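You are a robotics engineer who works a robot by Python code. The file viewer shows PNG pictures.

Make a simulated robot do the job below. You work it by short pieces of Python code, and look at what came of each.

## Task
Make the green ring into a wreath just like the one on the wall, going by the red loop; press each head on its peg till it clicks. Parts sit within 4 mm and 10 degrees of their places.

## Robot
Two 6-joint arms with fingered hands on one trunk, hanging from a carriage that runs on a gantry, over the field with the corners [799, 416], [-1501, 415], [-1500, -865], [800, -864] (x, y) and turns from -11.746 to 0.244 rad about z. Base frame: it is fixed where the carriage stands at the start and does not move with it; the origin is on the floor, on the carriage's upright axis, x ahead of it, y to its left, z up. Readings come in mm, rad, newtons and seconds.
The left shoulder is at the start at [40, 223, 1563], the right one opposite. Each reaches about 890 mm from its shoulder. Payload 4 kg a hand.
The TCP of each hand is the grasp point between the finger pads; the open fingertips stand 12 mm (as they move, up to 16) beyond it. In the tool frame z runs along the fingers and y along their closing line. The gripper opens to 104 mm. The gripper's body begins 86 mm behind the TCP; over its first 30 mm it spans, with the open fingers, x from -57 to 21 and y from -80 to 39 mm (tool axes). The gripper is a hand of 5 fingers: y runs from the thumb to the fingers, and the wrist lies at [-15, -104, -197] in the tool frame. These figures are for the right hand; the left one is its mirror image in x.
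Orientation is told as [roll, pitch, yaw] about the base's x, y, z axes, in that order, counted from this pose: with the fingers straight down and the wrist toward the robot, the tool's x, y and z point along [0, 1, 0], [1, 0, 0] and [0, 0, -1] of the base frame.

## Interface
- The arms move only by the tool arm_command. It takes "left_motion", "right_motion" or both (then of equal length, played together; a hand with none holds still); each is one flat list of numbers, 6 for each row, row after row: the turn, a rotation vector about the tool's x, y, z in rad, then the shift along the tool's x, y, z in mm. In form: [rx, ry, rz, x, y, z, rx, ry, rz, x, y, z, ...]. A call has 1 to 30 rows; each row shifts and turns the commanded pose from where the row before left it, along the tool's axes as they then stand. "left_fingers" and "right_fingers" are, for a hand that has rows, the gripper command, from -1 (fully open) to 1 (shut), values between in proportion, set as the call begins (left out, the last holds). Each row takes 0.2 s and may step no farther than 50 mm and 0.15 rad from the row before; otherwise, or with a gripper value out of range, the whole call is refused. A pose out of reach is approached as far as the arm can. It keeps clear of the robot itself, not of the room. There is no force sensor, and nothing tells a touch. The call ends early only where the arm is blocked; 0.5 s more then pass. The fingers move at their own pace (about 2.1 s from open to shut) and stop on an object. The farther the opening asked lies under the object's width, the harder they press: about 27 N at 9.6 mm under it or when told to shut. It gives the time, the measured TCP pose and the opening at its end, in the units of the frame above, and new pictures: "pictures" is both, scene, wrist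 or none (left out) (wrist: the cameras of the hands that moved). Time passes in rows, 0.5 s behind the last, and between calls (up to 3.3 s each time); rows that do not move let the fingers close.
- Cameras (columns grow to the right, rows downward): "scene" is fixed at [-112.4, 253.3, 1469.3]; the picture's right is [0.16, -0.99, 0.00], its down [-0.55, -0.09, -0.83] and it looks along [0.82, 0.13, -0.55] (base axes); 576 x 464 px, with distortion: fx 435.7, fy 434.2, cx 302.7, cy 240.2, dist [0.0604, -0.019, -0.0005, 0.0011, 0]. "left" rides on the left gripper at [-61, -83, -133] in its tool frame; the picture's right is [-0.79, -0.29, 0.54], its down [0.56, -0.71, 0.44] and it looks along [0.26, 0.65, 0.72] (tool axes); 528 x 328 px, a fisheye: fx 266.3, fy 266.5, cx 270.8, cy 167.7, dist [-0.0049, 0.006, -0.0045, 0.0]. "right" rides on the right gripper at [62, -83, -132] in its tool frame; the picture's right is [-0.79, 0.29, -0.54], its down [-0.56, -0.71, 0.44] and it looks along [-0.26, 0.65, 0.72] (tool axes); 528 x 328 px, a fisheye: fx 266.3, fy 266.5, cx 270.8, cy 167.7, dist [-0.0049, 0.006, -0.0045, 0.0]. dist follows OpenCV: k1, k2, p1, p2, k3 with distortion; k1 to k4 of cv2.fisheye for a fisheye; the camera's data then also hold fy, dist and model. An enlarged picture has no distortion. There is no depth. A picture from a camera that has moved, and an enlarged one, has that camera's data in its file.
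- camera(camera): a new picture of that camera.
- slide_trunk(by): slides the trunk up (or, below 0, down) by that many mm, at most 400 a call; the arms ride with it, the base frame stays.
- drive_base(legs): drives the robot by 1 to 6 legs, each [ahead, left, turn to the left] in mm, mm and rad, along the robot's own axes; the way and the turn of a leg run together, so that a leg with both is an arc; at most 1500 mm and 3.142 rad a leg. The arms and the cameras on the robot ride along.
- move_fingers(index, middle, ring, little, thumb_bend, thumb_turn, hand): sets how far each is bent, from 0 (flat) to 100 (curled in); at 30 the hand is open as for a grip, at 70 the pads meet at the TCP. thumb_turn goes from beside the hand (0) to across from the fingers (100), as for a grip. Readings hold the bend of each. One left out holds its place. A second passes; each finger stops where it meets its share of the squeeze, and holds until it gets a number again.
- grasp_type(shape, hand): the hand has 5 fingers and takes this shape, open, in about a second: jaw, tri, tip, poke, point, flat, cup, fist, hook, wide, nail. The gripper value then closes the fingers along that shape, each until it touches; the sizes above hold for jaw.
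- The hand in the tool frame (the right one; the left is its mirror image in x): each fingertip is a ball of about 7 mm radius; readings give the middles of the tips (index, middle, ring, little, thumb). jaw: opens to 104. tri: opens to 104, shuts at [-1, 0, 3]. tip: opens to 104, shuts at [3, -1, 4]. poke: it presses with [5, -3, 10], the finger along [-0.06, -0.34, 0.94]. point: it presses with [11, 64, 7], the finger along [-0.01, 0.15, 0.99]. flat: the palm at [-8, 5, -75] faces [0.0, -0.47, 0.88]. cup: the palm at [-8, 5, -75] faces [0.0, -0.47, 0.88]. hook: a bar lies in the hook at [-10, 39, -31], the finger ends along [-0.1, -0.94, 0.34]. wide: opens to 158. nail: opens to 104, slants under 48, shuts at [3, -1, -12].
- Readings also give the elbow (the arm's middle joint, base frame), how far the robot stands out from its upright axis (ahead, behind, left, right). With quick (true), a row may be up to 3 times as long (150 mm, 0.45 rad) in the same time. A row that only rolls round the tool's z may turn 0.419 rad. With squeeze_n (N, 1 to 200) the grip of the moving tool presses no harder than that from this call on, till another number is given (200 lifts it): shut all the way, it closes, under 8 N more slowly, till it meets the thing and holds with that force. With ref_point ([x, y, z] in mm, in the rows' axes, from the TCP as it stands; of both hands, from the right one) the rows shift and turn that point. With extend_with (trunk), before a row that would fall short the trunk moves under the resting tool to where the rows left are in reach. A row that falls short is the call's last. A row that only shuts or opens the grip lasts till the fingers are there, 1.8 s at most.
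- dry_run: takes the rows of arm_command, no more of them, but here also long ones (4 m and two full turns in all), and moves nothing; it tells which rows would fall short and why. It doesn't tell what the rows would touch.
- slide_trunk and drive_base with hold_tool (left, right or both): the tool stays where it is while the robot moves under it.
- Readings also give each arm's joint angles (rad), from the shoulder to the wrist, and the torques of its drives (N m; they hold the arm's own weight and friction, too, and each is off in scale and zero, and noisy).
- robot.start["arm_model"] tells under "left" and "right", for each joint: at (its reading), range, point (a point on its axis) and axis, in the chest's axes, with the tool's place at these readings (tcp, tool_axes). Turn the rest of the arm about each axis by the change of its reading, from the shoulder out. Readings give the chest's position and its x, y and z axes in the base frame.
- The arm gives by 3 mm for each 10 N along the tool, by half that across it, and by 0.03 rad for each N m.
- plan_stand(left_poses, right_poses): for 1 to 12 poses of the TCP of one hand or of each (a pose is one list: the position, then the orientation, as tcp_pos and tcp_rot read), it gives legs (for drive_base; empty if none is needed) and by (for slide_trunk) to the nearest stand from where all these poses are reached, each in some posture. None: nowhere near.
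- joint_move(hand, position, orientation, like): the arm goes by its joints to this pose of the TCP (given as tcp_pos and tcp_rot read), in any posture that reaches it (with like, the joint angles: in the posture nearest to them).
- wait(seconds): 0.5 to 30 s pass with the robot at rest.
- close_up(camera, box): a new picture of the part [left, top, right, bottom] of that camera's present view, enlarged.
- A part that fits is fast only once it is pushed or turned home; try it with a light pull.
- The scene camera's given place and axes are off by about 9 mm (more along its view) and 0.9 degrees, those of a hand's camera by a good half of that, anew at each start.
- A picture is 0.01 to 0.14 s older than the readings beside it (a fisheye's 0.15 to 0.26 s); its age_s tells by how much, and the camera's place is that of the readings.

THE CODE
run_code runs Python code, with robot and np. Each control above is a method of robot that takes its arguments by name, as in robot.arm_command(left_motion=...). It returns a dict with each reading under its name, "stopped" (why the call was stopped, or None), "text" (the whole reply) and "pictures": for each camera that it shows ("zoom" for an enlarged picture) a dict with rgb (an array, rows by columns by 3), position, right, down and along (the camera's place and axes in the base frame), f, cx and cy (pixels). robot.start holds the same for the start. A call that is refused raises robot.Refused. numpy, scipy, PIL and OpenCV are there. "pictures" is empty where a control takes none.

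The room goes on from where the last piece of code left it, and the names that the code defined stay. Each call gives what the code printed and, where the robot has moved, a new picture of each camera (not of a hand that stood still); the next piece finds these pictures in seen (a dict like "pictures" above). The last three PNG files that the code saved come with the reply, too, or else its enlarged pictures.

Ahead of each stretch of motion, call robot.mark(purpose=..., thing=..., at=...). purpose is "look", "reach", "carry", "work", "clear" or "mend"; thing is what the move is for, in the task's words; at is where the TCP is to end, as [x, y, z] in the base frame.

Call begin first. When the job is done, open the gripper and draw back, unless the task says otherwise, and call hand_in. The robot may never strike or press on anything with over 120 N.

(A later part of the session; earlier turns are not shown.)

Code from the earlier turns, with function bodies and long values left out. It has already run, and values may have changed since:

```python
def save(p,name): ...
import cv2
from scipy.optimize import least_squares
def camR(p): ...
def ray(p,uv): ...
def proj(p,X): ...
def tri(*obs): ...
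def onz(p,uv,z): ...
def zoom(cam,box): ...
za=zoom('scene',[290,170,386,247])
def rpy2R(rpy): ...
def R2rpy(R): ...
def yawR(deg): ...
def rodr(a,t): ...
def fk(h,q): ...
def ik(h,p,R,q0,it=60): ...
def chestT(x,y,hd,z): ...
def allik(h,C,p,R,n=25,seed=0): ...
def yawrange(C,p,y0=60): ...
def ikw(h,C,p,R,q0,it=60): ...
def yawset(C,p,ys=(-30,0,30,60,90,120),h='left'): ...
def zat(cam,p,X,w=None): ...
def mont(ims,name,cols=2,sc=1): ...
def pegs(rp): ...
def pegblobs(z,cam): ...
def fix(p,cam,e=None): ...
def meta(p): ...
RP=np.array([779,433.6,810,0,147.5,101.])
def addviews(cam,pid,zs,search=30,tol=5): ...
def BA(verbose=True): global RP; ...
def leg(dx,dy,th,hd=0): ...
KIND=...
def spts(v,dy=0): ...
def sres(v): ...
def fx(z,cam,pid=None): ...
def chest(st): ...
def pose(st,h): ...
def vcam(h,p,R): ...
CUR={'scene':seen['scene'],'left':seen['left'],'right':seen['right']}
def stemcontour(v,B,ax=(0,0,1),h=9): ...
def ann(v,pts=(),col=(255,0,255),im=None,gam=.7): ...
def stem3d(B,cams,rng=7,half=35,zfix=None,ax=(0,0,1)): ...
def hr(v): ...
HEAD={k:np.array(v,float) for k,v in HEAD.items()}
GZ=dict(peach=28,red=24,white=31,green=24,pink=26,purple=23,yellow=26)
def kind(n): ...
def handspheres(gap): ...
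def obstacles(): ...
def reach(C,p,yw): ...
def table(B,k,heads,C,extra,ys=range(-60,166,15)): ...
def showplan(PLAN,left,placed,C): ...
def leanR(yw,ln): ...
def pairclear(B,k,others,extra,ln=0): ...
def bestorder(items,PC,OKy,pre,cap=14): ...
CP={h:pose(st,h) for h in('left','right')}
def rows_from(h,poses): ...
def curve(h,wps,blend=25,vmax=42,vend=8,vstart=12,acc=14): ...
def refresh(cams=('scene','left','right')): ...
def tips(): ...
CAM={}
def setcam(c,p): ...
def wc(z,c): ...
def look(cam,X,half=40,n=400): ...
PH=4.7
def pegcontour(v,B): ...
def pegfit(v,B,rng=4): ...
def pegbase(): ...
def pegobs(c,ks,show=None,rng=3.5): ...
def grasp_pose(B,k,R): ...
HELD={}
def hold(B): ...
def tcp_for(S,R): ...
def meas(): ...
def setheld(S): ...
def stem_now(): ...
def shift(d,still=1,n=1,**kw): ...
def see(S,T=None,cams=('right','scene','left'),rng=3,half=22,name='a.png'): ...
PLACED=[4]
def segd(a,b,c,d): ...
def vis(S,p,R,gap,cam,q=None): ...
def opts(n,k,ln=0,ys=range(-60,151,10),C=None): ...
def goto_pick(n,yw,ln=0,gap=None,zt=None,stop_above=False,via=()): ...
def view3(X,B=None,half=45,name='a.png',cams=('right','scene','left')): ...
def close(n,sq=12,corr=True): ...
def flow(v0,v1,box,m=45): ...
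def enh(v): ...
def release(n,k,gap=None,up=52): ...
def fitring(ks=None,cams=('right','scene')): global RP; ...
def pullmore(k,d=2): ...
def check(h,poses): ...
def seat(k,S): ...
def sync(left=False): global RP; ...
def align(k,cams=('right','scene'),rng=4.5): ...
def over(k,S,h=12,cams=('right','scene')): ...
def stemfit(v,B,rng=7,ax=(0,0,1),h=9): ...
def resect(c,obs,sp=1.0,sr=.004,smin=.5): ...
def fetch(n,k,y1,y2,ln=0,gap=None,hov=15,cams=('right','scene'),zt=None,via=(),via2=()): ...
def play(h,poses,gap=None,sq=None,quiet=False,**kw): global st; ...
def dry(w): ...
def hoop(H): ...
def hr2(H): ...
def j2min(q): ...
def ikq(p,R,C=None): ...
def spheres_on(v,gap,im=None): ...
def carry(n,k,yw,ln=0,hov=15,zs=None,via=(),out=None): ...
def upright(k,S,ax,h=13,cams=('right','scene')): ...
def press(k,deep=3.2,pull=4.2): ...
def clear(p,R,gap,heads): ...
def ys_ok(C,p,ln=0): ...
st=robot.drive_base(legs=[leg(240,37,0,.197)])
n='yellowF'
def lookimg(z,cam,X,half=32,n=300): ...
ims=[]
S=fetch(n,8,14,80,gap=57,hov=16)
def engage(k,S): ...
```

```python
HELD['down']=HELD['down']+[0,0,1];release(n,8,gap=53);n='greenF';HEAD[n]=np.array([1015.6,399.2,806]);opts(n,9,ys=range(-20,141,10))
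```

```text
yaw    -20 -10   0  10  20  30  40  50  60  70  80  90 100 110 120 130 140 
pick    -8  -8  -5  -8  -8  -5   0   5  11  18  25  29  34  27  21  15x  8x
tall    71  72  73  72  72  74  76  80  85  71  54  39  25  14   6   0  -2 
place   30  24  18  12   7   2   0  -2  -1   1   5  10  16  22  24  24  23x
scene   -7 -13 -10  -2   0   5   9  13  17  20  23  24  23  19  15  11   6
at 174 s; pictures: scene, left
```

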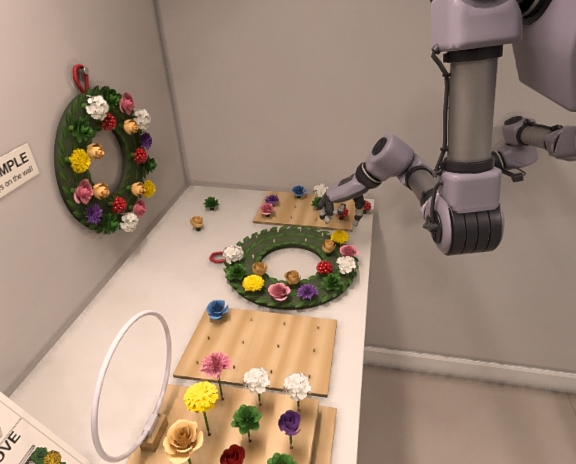

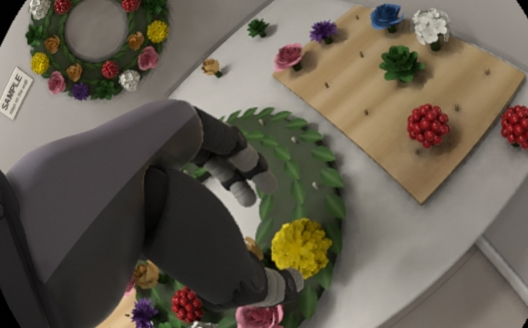

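```python
OFF=np.array([-1,-1.5,.6]);S=fetch(n,9,80,102,gap=58,hov=15)
```

```text
ok rows 9 margin 0.34 j6 1.08 dq 0.15 arm 91 clear [53.18 23.37] own 3.5
t 176.6 tcp [1015.7  399.8  837.1] err [-1.46 -1.21  1.7 ] [ 0.2  -0.21  0.04] gap 57.0 chest z 1438.8
t 178.1 tcp [1016.   399.4  836.7] err [-1.16 -1.61  1.3 ] [ 0.2  -0.21  0.04] gap 40.7 chest z 1438.8
[[-7.2, 28.2, 4.2], [9.7, 27.8, 4.5], [-0.3, -28.5, 2.8]]
ok rows 8 margin 0.42 j6 1.12 dq 0.12 arm 91 z 845 clear [53.18 22.39] 16.6
t 180.3 tcp [861.  368.2 859.9] err [-2.02 -1.65  0.89] [-0.05 -0.3   0.04] gap 40.2 chest z 1438.8
ring moved [-0.05 -0.37 -0.16] n 5 med res 0.04
right from anchor [-0.71  0.   -0.21] [ 0.03 -0.04  0.04] res {9: 0.1, 10: 0.1, 11: 0.2, 14: 0.0, 19: 0.1}
   right stem [-2.    1.95] 0.89 peg [0.02 0.02] 0.63
   scene stem [0.8  2.65] 0.55 peg [0.02 1.7 ] 0.59
stem-peg [-2.54 -0.39 14.51] vs reading [-1.74 -0.97 -1.38] res [ 0.06 -0.07 -0.01 -0.06]
at 180 s; pictures: scene, left, b.png, a.png
```

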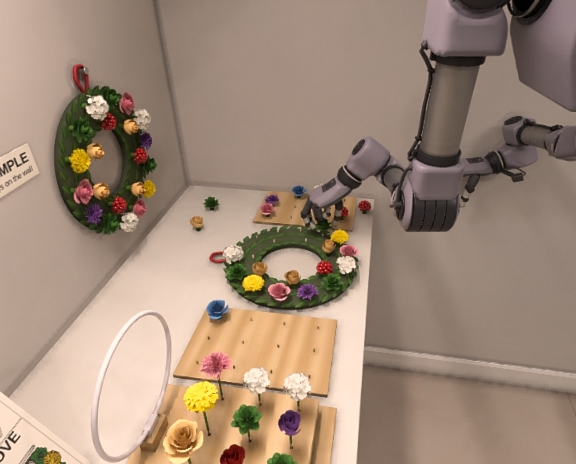

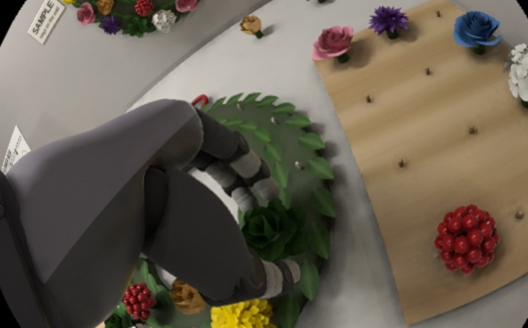

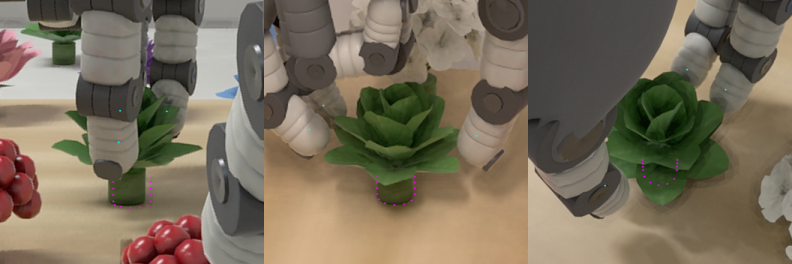

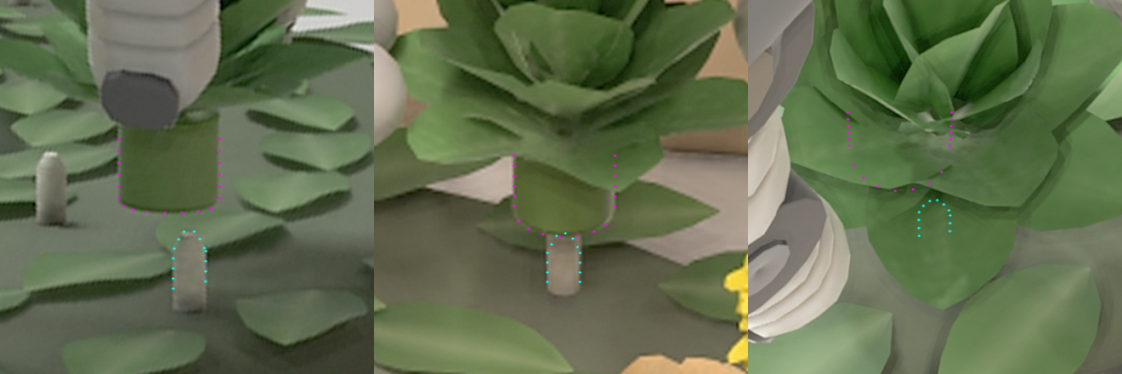

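```python
seat(9,S+[-.1,0,0])
```

```text
t 181.8 tcp [864.7 369.6 849.6] err [-0.96 -0.64  0.6 ] [-0.05 -0.3  -0.07] gap 40.2 chest z 1438.8
engage: give [ 1.06  1.01 -0.29] stem [1.06 1.01 4.21] dtq [ 0.14 -0.08 -0.36]
t 182.8 tcp [864.6 368.6 843.1] err [-1.06 -1.64  1.8 ] [-0.05 -0.3   0.1 ] gap 40.4 chest z 1438.9
pressed: stem [ 0.96  0.01 -2.29] dtq [-1.68  0.41 -1.58]
t 183.7 tcp [864.5 367.3 849. ] err [-1.56 -3.44  0.3 ] [-0.24 -0.23 -0.13] gap 39.8 chest z 1438.8
pulled: stem [ 0.86 -1.29  3.61]
stem moved (array([ 1. , -4.5]), 0.65) ring moved (array([ 1.2, -3.3]), 0.79) scene ring (array([ 0.3, -2.8]), 0.91)
at 184 s; pictures: scene, left, b.png
```

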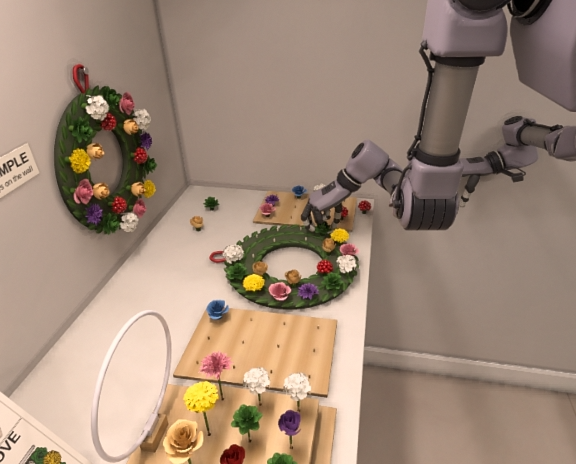

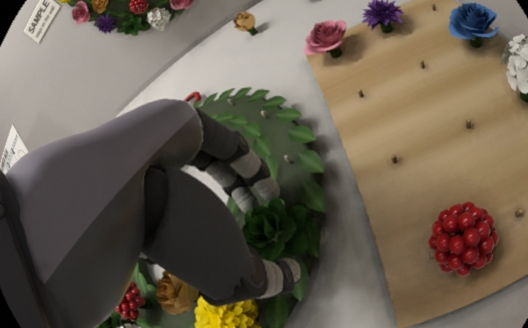

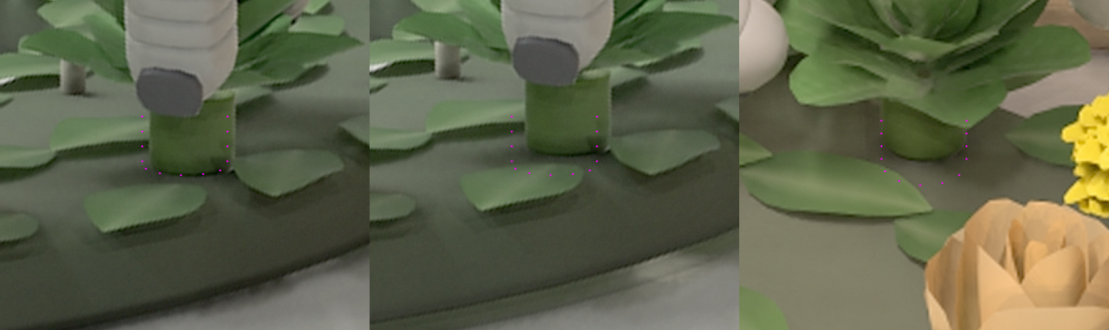

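```python
release(n,9,gap=54);n='redFL';HEAD[n]=np.array([1030.9,262.8,797.6]);HEAD['redF']=np.array([970,326.6,806]);opts(n,19,ys=range(-20,111,10))
```

```text
yaw    -20 -10   0  10  20  30  40  50  60  70  80  90 100 110 
pick    31  35  40  36  32  30  29x 27x 26x 25x 25x 27x 26x 24x
tall    55  61  62  61  61  62  64  67  72  56  39  24  10   0 
place   -7  -4   0   4  10  15  21  24  19  14   8   3  -1  -4 
scene    7   3   1  -1   1   4   7  11  14  17  20  22  20  17
at 185 s; pictures: scene, left
```

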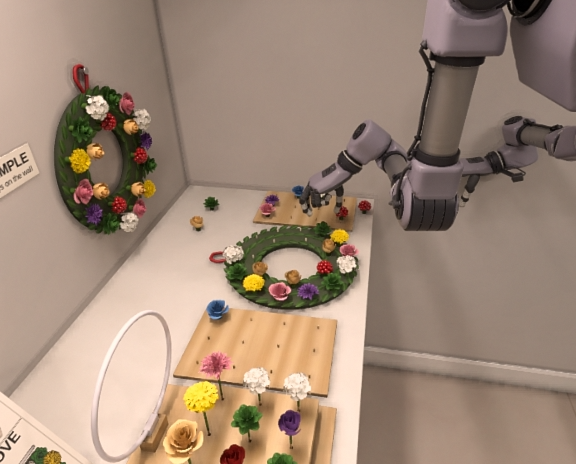

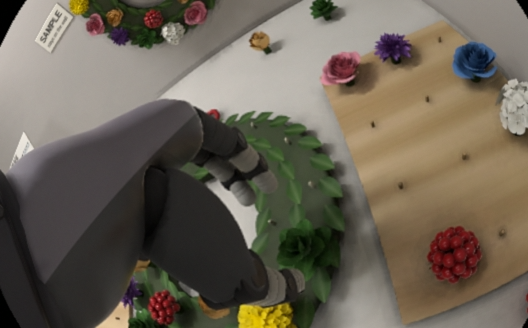

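```python
goto_pick(n,20,0,gap=51,zt=885,via=[(np.array([950,345,897.]),yawR(55))]);view3(HEAD[n]+[0,0,25],HEAD[n])
```

```text
ok rows 14 margin 0.31 j6 0.76 dq 0.16 arm 146 clear [57.95 32.61] own 4.2
t 188.5 tcp [1031.5  264.5  828.4] err [-0.95  0.53  0.4 ] [ 0.02 -0.23  0.17] gap 50.8 chest z 1438.8
at 189 s; pictures: scene, left, a.png
```

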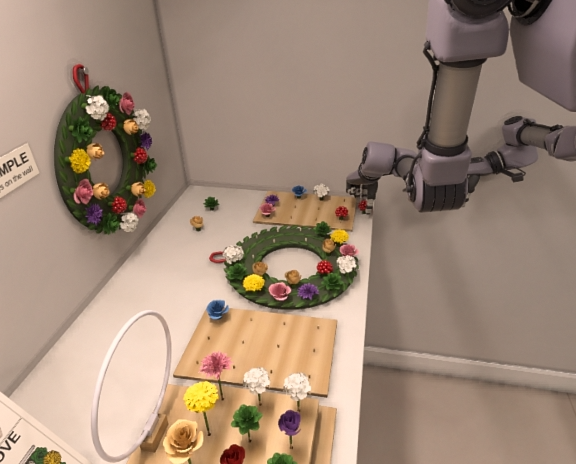

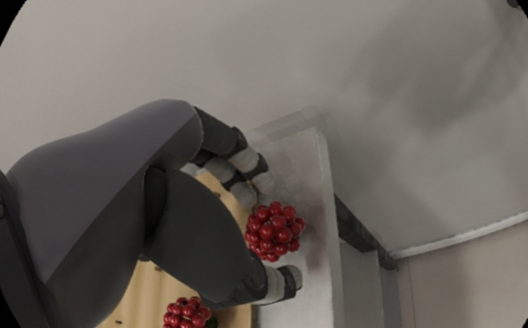

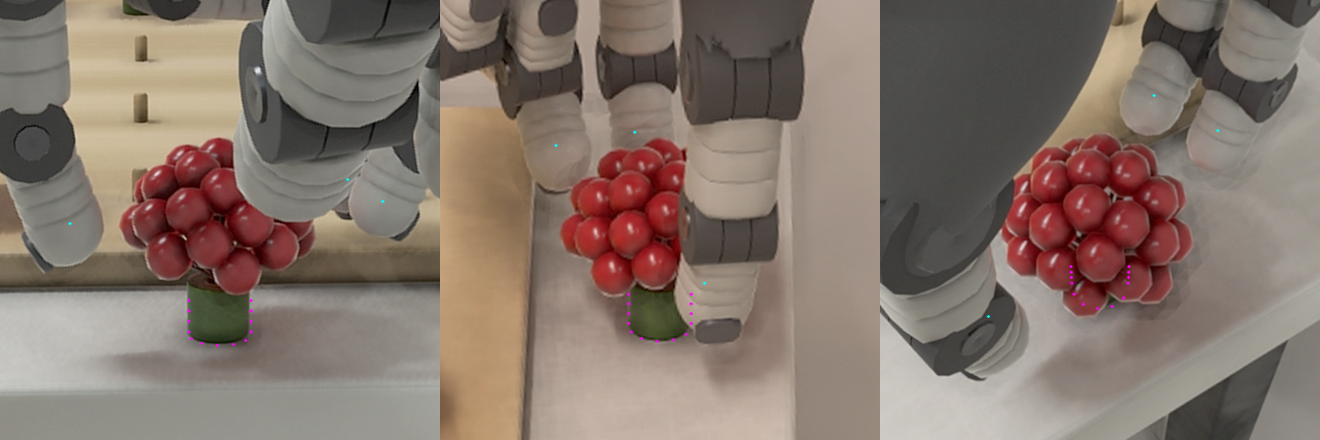

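```python
close(n);assert 28<st['left_finger_gap']<40
setheld(HEAD[n]+[0,0,.7]);carry(n,19,52,0,hov=26);sync();S=align(19)
```

```text
t 189.6 tcp [1032.3  262.7  828.1] err [-0.11  0.16 -0.04] [ 0.02 -0.23  0.17] gap 31.6 chest z 1438.8
[[-7.1, 22.3, 3.9], [10.5, 23.1, 4.4], [0.1, -25.5, 3.6]]
ok rows 11 margin 0.30 j6 0.80 dq 0.14 arm 146 z 860 clear [65.51 25.99] 6.0
t 192.4 tcp [828.7 407.2 869.6] err [-1.88 -2.44 -0.21] [-0.01 -0.29 -0.09] gap 29.9 chest z 1438.8
ring moved [ 1.33 -0.11  0.38] n 5 med res 0.04
right from anchor [-0.36  0.   -0.13] [ 0.04 -0.07  0.06] res {10: 0.1, 11: 0.2, 14: 0.0}
   right stem [0.5  0.25] 0.85 peg [-0.14  2.3 ] 0.41
   scene stem [-0.85  0.75] 0.58 peg [-0.02  0.06] 0.76
stem-peg [-2.17 -0.62 25.59] vs reading [ 0.18  0.84 -0.2 ] res [-0.05  0.08  0.02 -0.14]
at 192 s; pictures: scene, left, a.png
```

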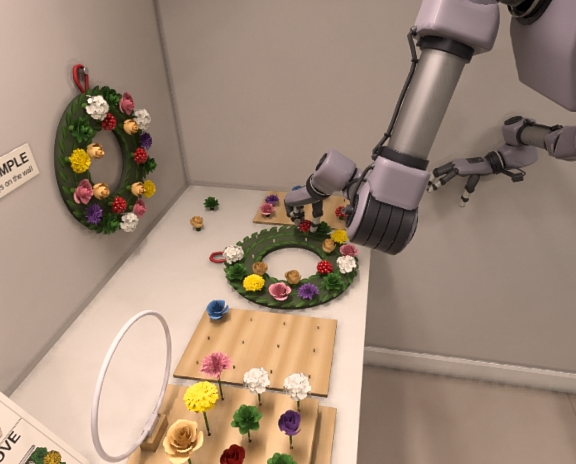

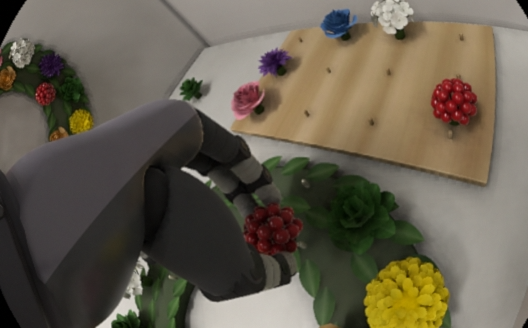

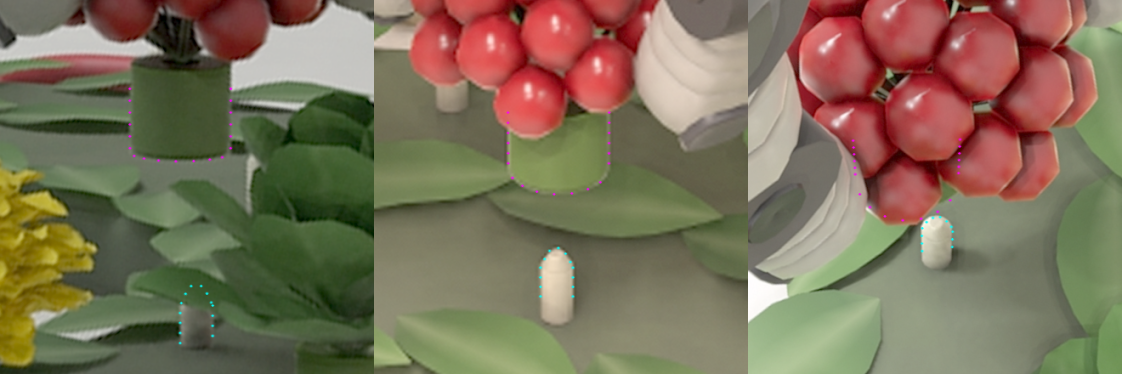

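```python
seat(19,S+[.1,0,0])
```

```text
t 194.0 tcp [830.1 405.8 849.3] err [-2.55 -4.46  0.57] [ 0.11 -0.23 -0.09] gap 29.9 chest z 1438.8
engage: give [-0.67 -2.02  0.79] stem [-0.67 -2.02  5.29] dtq [ 0.98 -0.05 -0.16]
t 194.9 tcp [832.4 407.9 843. ] err [-0.25 -2.36  1.97] [ 0.15 -0.27 -0.09] gap 30.3 chest z 1439.0
pressed: stem [ 1.63  0.08 -1.01] dtq [-1.13 -0.35 -2.85]
t 195.8 tcp [831.4 408.4 847. ] err [-1.65 -2.36 -1.43] [ 0.11 -0.23 -0.09] gap 30.0 chest z 1438.8
pulled: stem [0.63 0.58 2.99]
stem moved (array([ 0.2, -2.1]), 0.88) ring moved (array([ 0.4, -2.3]), 0.95) scene ring (array([-0.5, -2.5]), 0.9)
at 196 s; pictures: scene, left, b.png
```

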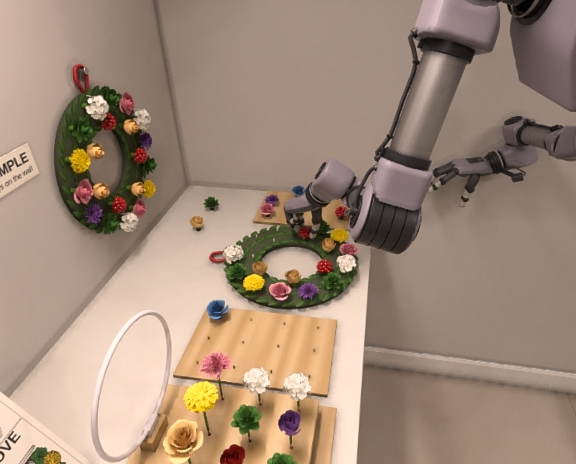

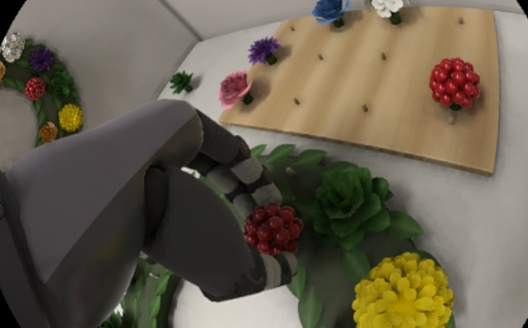

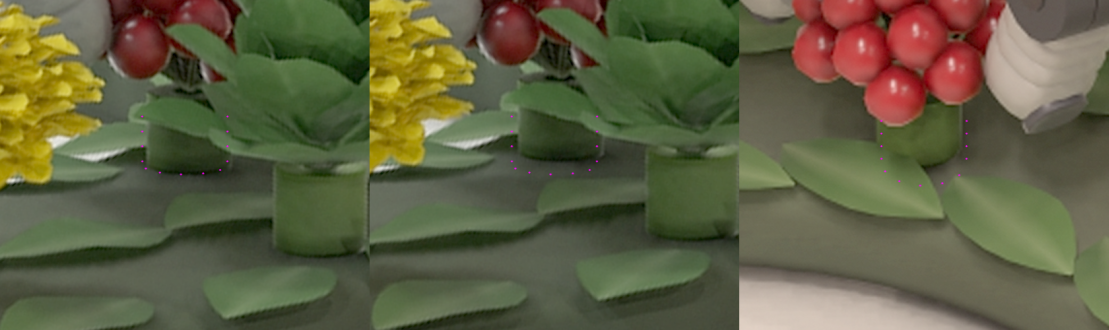

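```python
release(n,19,gap=45);n='purpleF';sync();obs,ims=stem3d(HEAD[n],['right','scene'],3);print(HEAD[n],tri(*obs));mont(ims,'a.png',2,.7);opts(n,10,ys=range(40,146,5))
```

```text
ring moved [1.   0.25 0.24] n 4 med res 0.02
right from anchor [-0.35  0.18  0.13] [ 0.06 -0.05  0.09] res {11: 0.1, 14: 0.0}
   right off [-1.4 -1.2] score 1.16
   scene off [-0.25  0.1 ] score 0.22
[1015.7  543.3  806. ] (array([1014.18,  543.19,  807.03]), [0.3, 0.3])
yaw     40  45  50  55  60  65  70  75  80  85  90  95 100 105 110 115 120 125 130 135 140 145 
pick     9  12  15  18  19  19  18  18  18  18  17x 16x 16x 15x 15x 15x 11x  8x  5x  2x  0x -2x
tall    76  78  80  82  85  80  71  62  54  46  39  32  25  19  14   9   5   2   0  -1  -2  -5 
place   -6  -4  -1   0   0   0  -1  -2  -2  -1   0   0   2   4   6   9  12  15  17  15  12   9 
scene    7   9  11  13  15  16  18  20  21  22  23  22  22  21  19  18  16  14  12  10   7   5
at 197 s; pictures: scene, left, a.png
```

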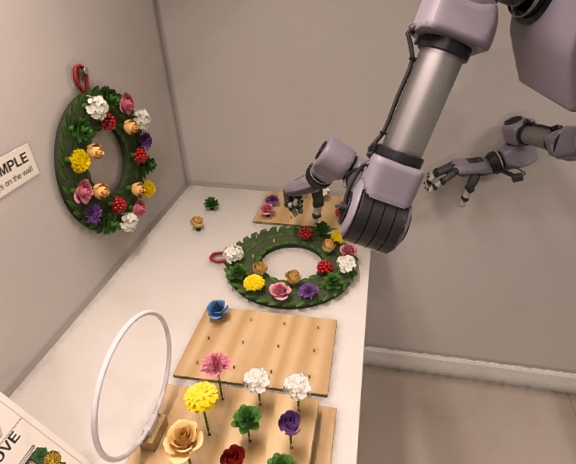

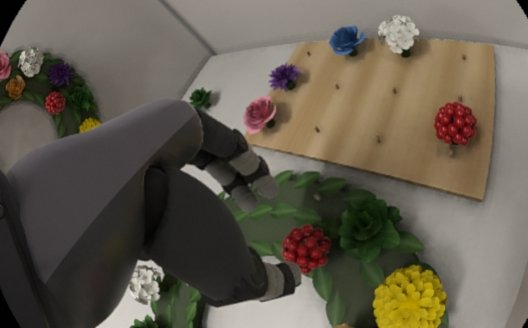

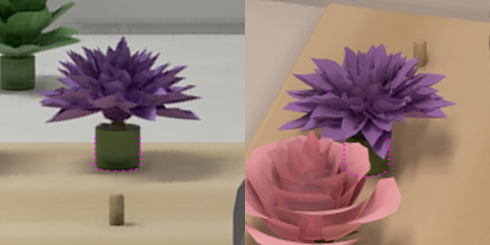

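```python
def stemobs(c,ks,smin):
    out=[];PB=pegbase()
    for k in ks:
        v=look(c,PB[k]+[0,0,6],16,200);uv,ct,s=stemfit(v,PB[k],3)
        if s>smin:out.append((k,ray(v,uv),.7,(uv-proj(v,PB[k]))*v['mm']))
    return out
def sync(left=False):
    global RP
    ks=[k for k in range(21) if k not in PLACED];O=[x for x in pegobs('scene',ks,rng=3.5) if x[2]>.6];npg=len(O)
    if npg<4:O+=stemobs('scene',PLACED,.5)
    if len(O)>=2:
        def res(e):
            rp=RP.copy();rp[[0,1,3]]+=e;PB=pegs(rp)-[0,0,PH];r=[]
            for i,(k,d,s,_) in enumerate(O):
                s1=np.cross(d,[0,0,1]);s1/=np.linalg.norm(s1);w=PB[k]-CAM['scene'][0];g=1 if i<npg else .4;r+=[g*w@s1,g*.6*(w@np.cross(d,s1))]
            return np.r_[r,e*[.04,.04,.15]]
        e=least_squares(res,np.zeros(3),loss='cauchy',f_scale=1.);e=least_squares(res,e.x,loss='cauchy',f_scale=.2);RP=RP.copy();RP[[0,1,3]]+=e.x
        print('ring moved',e.x,[x[0] for x in O],'med res',round(float(np.median(np.abs(e.fun[:-3]))),2))
    resect('right',pegobs('right',ks,rng=4.)+stemobs('right',[k for k in PLACED if k in(6,7,8,9,10,11,18,19,20)],.7))
    setcam('left',fx(CUR['left'],'left'))
    if left:
        f=wc(CUR['left'],'left');u=proj(f,pegbase());kk=[k for k in ks if 255<u[k,0]<500 and 15<u[k,1]<313]
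        resect('left',pegobs('left',kk,rng=4.5),sp=2,sr=.005)
HEAD[n]=np.array([1015,543.2,806.5]);OFF=np.array([-1.2,-1.6,.5]);GZ['purple']=24;S=fetch(n,10,65,128,gap=57,hov=22)
```

```text
ok rows 9 margin 0.59 j6 0.69 dq 0.22 arm 116 clear [78.97 20.9 ] own 2.7
t 199.7 tcp [1014.7  544.5  834.2] err [-2.12 -0.45  0.2 ] [-0.    0.13  0.03] gap 55.6 chest z 1438.8
t 201.2 tcp [1014.7  544.3  834.4] err [-2.12 -0.65  0.4 ] [0.1  0.08 0.03] gap 43.0 chest z 1438.8
[[-7.7, 28.0, 3.0], [9.8, 28.0, 3.2], [-0.3, -28.8, 2.6]]
ok rows 12 margin 0.31 j6 0.76 dq 0.15 arm 116 z 845 clear [78.97 17.91] 8.6
t 204.1 tcp [877.5 430.  862.1] err [-0.59 -2.8  -1.11] [-0.21 -0.02 -0.  ] gap 43.1 chest z 1438.8
ring moved [-0.02  0.03 -0.03] [10, 12, 14, 20] med res 0.04
right from anchor [-0.58 -0.25  0.1 ] [-0.03  0.12 -0.  ] res {10: 0.1, 11: 1.4, 14: 0.0, 20: 3.1, 18: 0.1}
   right stem [-2.65 -1.55] 0.94 peg [ 0.06 -0.02] 0.61
   scene stem [1.4 0.7] 0.47 peg [ 0.1 -0.1] 0.69
stem-peg [-1.69 -2.78 22.49] vs reading [-2.32 -1.62  1.61] res [ 0.06  0.25 -0.08 -0.18]
at 204 s; pictures: scene, left, b.png, a.png
```

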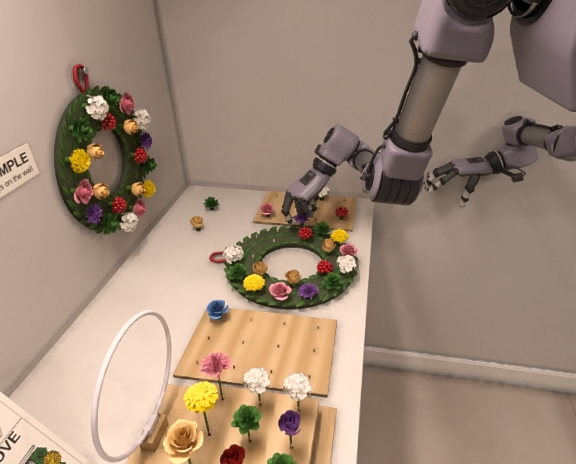

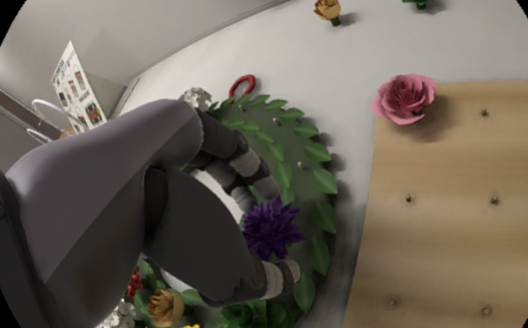

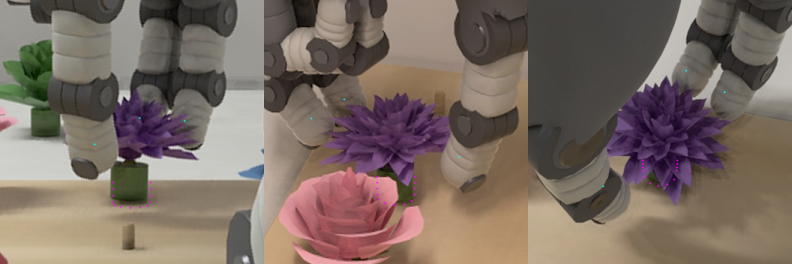

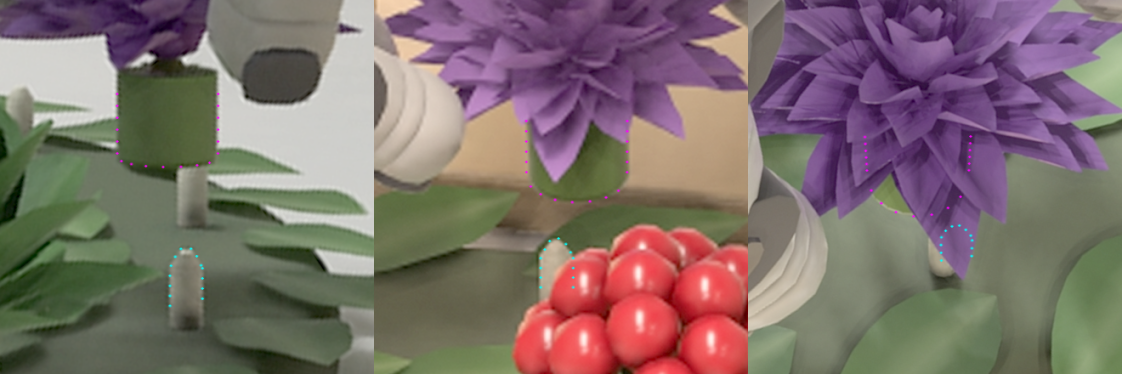

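```python
seat(10,S+[-.05,-.3,.1])
```

```text
t 205.6 tcp [878.4 433.8 844.6] err [-1.43 -2.08 -0.52] [-0.21 -0.02 -0.12] gap 43.1 chest z 1438.8
engage: give [-0.84  0.72  0.59] stem [-0.84  0.72  5.09] dtq [ 0.55 -0.49 -0.01]
t 206.5 tcp [878.  433.7 840.6] err [-1.83 -2.18  3.18] [-0.12  0.06 -0.  ] gap 42.9 chest z 1439.0
pressed: stem [-1.24  0.62  1.09] dtq [-1.41 -0.32 -1.56]
t 207.4 tcp [877.  434.2 842.6] err [-3.23 -2.18 -2.22] [-0.12  0.06 -0.12] gap 42.4 chest z 1438.8
pulled: stem [-2.24  1.12  3.09]
stem moved (array([-0.3, -2.3]), 0.79) ring moved (array([-0.1, -2.7]), 0.8) scene ring (array([-0.9, -1.2]), 0.98)
at 207 s; pictures: scene, left, b.png
```

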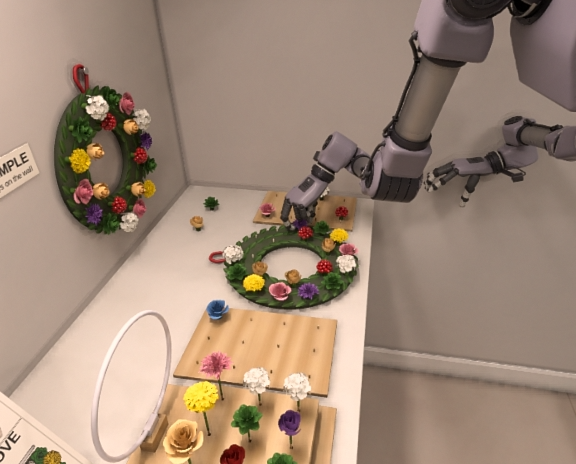

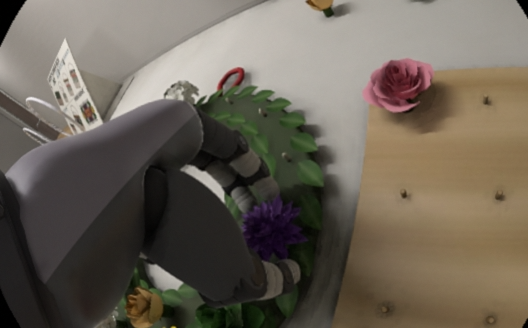

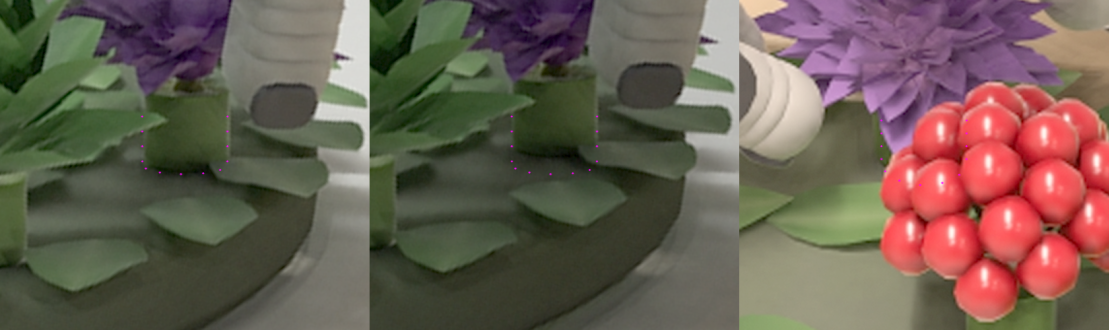

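```python
release(n,10,gap=55);opts('redF',14,ys=range(-20,131,10));opts('whiteF',11,ys=range(-20,131,10));opts('whiteF',11,-8,ys=range(-20,131,10))
```

```text
yaw    -20 -10   0  10  20  30  40  50  60  70  80  90 100 110 120 130 
pick    50  52  57  62  62  63  63  62  63  65  68  72  77  83  89  95 
tall    99  99  99  99  99  99  99  99  99  99  99  85  71  60  51  45 
place   -3   1x  7x 12x 12x 11  10  10   7   1  -4  -9  -9  -9  -9  -9 
scene    9   6   2   0   0   1   4   7  11  14  17  20  21  19  16  13 
yaw    -20 -10   0  10  20  30  40  50  60  70  80  90 100 110 120 130 
pick    31  31  30  29  27  21  15  10   6   4   4   7   4x  4x  6x 10x
tall     7   9  10   9   9  10  13  17  22   8  -8 -23 -37 -48 -57 -62 
place   13  19  25  31  37  32  27  21  15  10   5   2   0   1   3   6 
scene   13   9   5   3   4   6  10  14  18  22  25  28  28  25  22  18 
yaw    -20 -10   0  10  20  30  40  50  60  70  80  90 100 110 120 130 
pick    25  25  24  23  22  19  14   9   5   3   4   6   5   4x  6x 10x
tall     4   7  10  10  11  13  17  22  27  26  10  -4 -17 -30 -40 -47 
place   13  19  25  31  37  32  27  21  15  10   5   2   0   1   3   6 
scene   13   9   5   3   4   6  10  14  18  22  25  23  21  20  20  17
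at 209 s; pictures: scene, left
```

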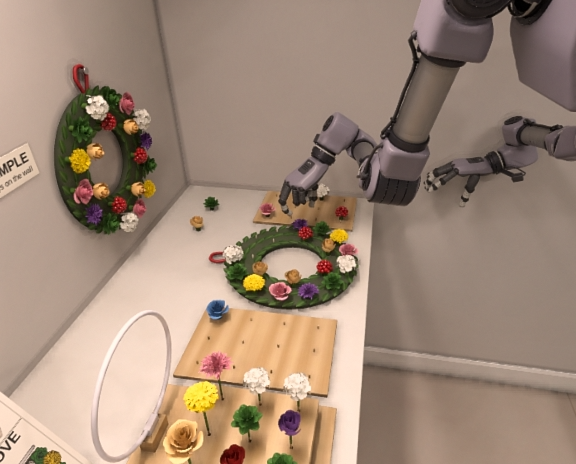

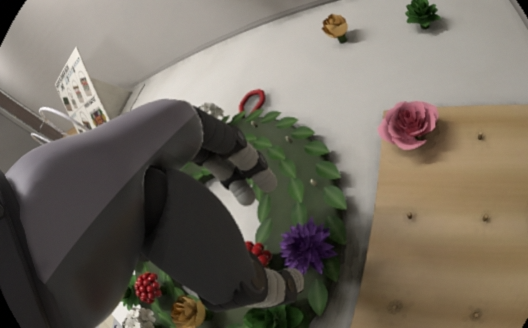

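```python
n='redF';HEAD[n]=np.array([969.6,326.6,806.4]);OFF=np.array([-1.5,-1.6,.3]);S=fetch(n,14,80,48,gap=51,hov=17)
```

```text
ok rows 10 margin 0.27 j6 1.17 dq 0.10 arm 137 clear [98.68 38.31] own 3.8
t 211.4 tcp [971.4 325.4 836.1] err [-0.26 -3.11 -1.  ] [-0.1  -0.22  0.16] gap 50.8 chest z 1438.8
t 212.5 tcp [971.8 327.9 836.9] err [ 1.   -1.66 -1.11] [-0.21 -0.2   0.16] gap 32.7 chest z 1438.8
[[-8.4, 23.0, 3.6], [10.7, 23.1, 3.9], [0.0, -26.2, 3.3]]
ok rows 12 margin 0.31 j6 0.55 dq 0.17 arm 138 z 860 clear [99.54 16.5 ] 7.5
t 215.4 tcp [735.3 525.9 861.8] err [-2.88 -3.14  0.99] [ 0.01 -0.16  0.36] gap 29.6 chest z 1438.8
ring moved [-0.02  0.54  0.28] [12, 14, 20, 16, 0, 2, 6, 18, 8] med res 0.04
right from anchor [-0.15 -0.15  0.21] [-0.11  0.16  0.05] res {14: 0.0, 20: 2.7, 18: 0.1}
   right stem [0.75 1.9 ] 1.0 peg [-0.06  0.06] 0.68
   scene stem [0.55 0.55] 0.81 peg [ 0.06 -0.02] 0.76
stem-peg [ 0.07 -2.26 16.86] vs reading [ 0.96 -0.19 -1.13] res [-0.01 -0.14 -0.01  0.08]
at 215 s; pictures: scene, left, b.png, a.png
```

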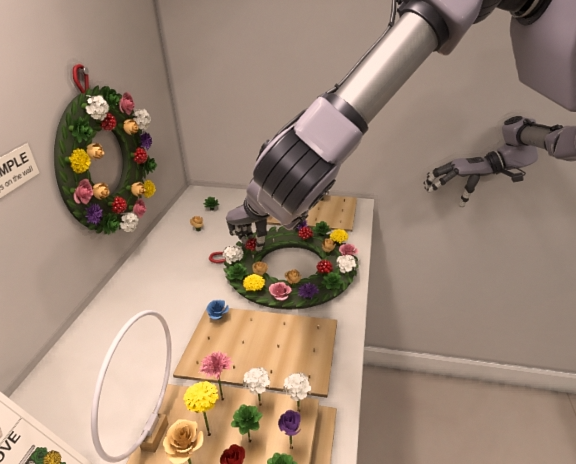

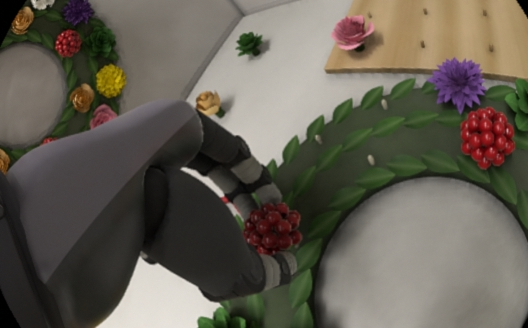

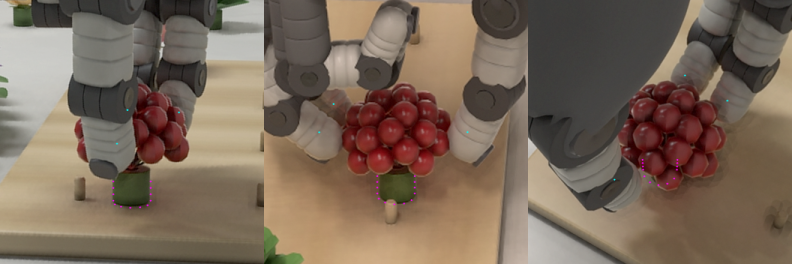

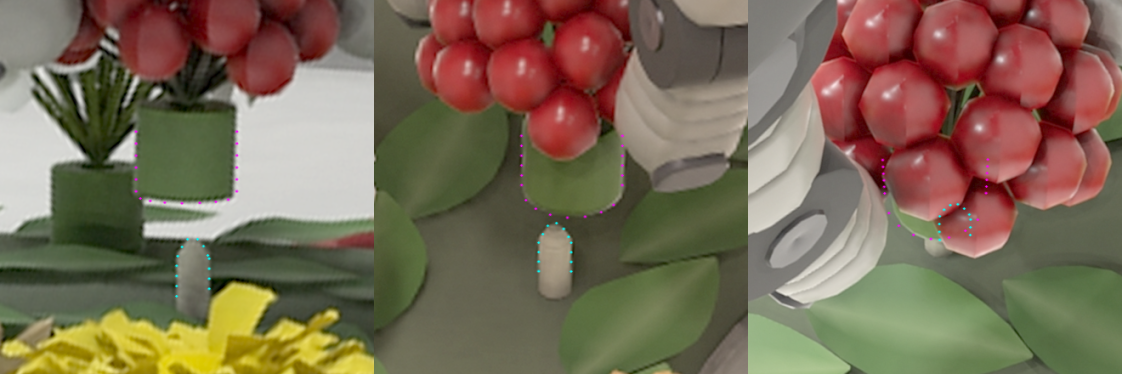

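```python
seat(14,S+[0,0,.1])
```

```text
t 217.5 tcp [736.4 529.8 848.6] err [-1.71 -1.5   0.25] [-0.08 -0.   -0.04] gap 30.2 chest z 1438.8
engage: give [ 1.17  1.64 -0.74] stem [1.17 1.64 3.76] dtq [ 0.91  1.12 -0.7 ]
t 218.4 tcp [736.6 530.3 843.1] err [-1.51 -1.    2.45] [ 0.01 -0.16 -0.04] gap 31.1 chest z 1439.0
pressed: stem [ 1.37  2.14 -1.74] dtq [-1.28 -1.53 -1.27]
t 219.3 tcp [737.7 530.6 845.9] err [-0.81 -1.2  -2.15] [ 0.09 -0.24 -0.04] gap 30.0 chest z 1438.7
pulled: stem [2.47 2.44 1.06]
stem moved (array([ 0.5, -1.6]), 0.95) ring moved (array([-0.8, -0.4]), 0.96) scene ring (array([ 0.2, -1.8]), 0.99)
at 219 s; pictures: scene, left, b.png
```

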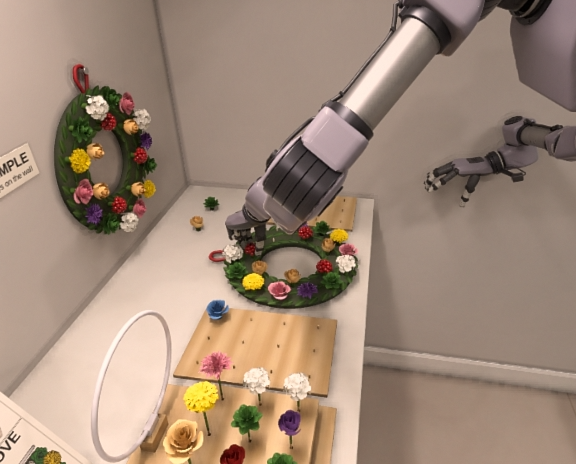

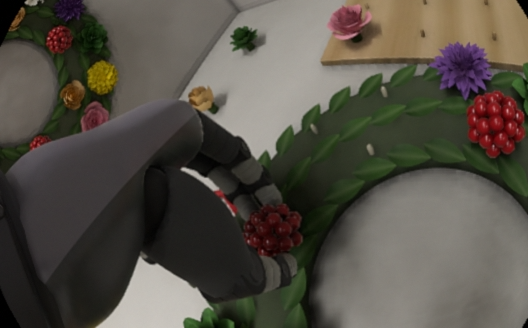

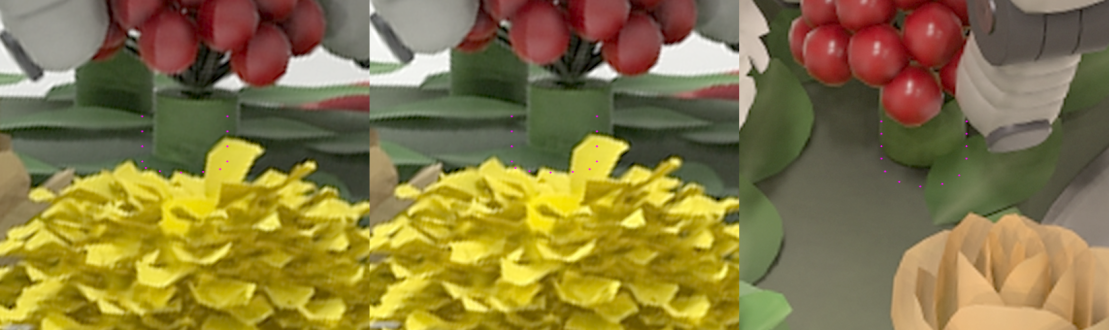

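```python
release(n,14,gap=44,up=58);n='whiteF';setcam('left',fx(CUR['left'],'left'));obs,ims=stem3d(HEAD[n],['scene'],3);print(onz(obs[0][0],obs[0][1]+[0,-1.5],806.3));mont(ims,'a.png',1,.8)
```

```text
scene off [0.2 0.3] score 0.88
[1078.28  398.93  806.3 ]
at 221 s; pictures: scene, left, a.png
```

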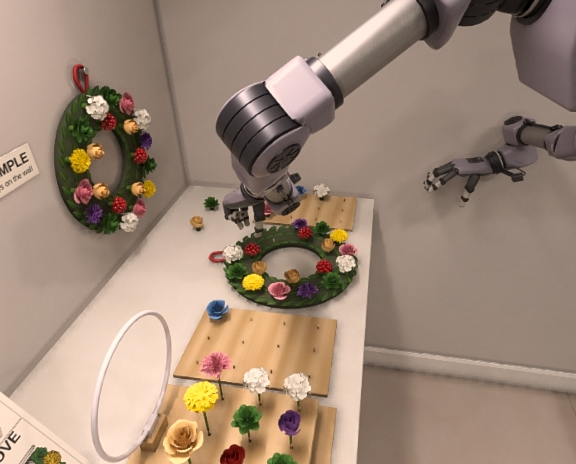

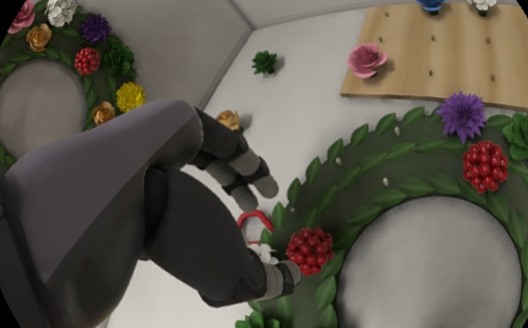

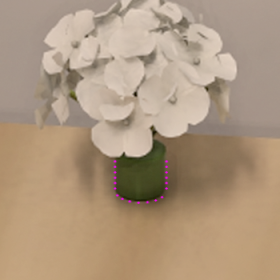

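```python
HEAD[n]=np.array([1078,399,806.4]);OFF=np.array([-1,-1.6,0]);S=fetch(n,11,44,44,ln=-6,gap=57,hov=27,zt=900)
```

```text
ok rows 13 margin 0.42 j6 0.64 dq 0.16 arm 96 clear [16.95 11.55] own 2.3
t 224.0 tcp [1078.2  400.   842.5] err [-1.14 -0.82 -0.93] [ 0.11 -0.05  0.12] gap 56.1 chest z 1438.8
t 225.5 tcp [1078.1  400.3  842.8] err [-1.24 -0.52 -0.63] [ 0.19 -0.14  0.18] gap 41.4 chest z 1438.8
[[-8.4, 28.1, 4.2], [10.6, 27.9, 4.6], [0.8, -29.9, 2.4]]
ok rows 9 margin 0.52 j6 0.73 dq 0.13 arm 96 z 845 clear [21.62 14.69] 12.1
t 228.1 tcp [861.9 493.4 876.2] err [-2.09 -3.43 -0.51] [ 0.19 -0.14  0.18] gap 41.4 chest z 1438.8
ring moved [ 0.98  1.03 -0.42] [11, 12, 20, 16, 0, 2, 6, 18, 8, 14] med res 0.04
right too few pegs 1
   right stem [-0.15  0.35] 1.03 peg [2.26 2.1 ] 0.27
   scene stem [-0.55  0.6 ] 0.67 peg [-0.02  0.14] 0.65
stem-peg [-2.79 -1.48 26.42] vs reading [-0.26  0.45 -0.06] res [ 0.01 -0.01  0.03  0.01]
at 228 s; pictures: scene, left, b.png, a.png
```

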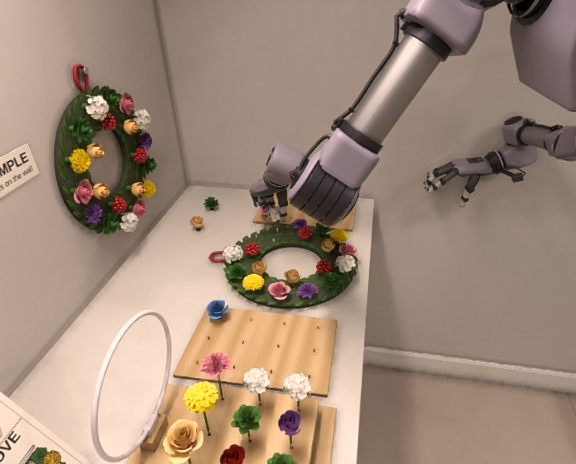

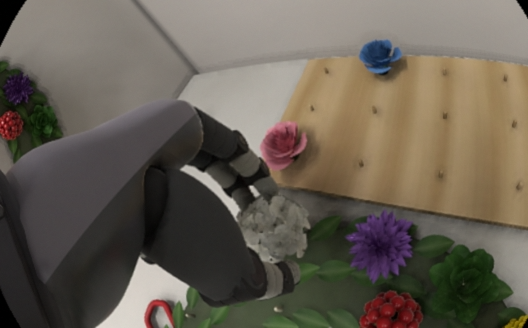

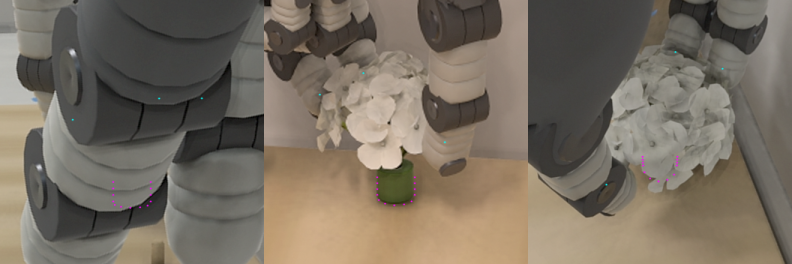

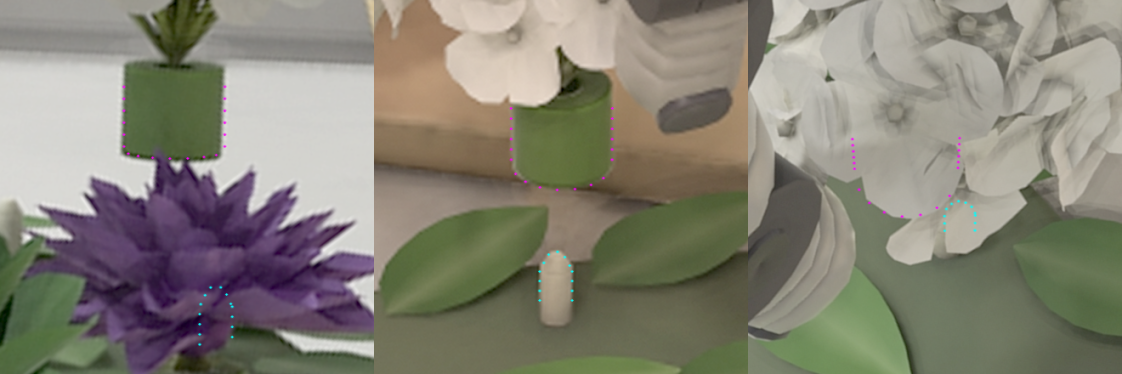

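```python
seat(11,S+[-.15,0,.1])
```

```text
t 229.8 tcp [864.8 496.6 855. ] err [-2.13 -1.71  0.31] [ 0.15 -0.18  0.18] gap 41.4 chest z 1438.8
engage: give [-0.04  1.72  0.82] stem [-0.04  1.72  5.32] dtq [ 0.04  0.09 -0.14]
t 230.7 tcp [866.5 495.8 849.2] err [-0.43 -2.51  2.21] [ 0.23 -0.26  0.17] gap 41.7 chest z 1438.9
pressed: stem [ 1.66  0.92 -0.48] dtq [-1.53 -0.71 -2.26]
t 231.6 tcp [865.8 497.1 853.9] err [-1.53 -1.71 -0.49] [ 0.07 -0.17  0.29] gap 41.2 chest z 1438.8
pulled: stem [0.96 2.22 4.22]
stem moved (array([ 0.4, -3.2]), 0.95) ring moved (array([ 0.3, -3.2]), 0.92) scene ring (array([-0.7, -2.5]), 0.97)
at 232 s; pictures: scene, left, b.png
```

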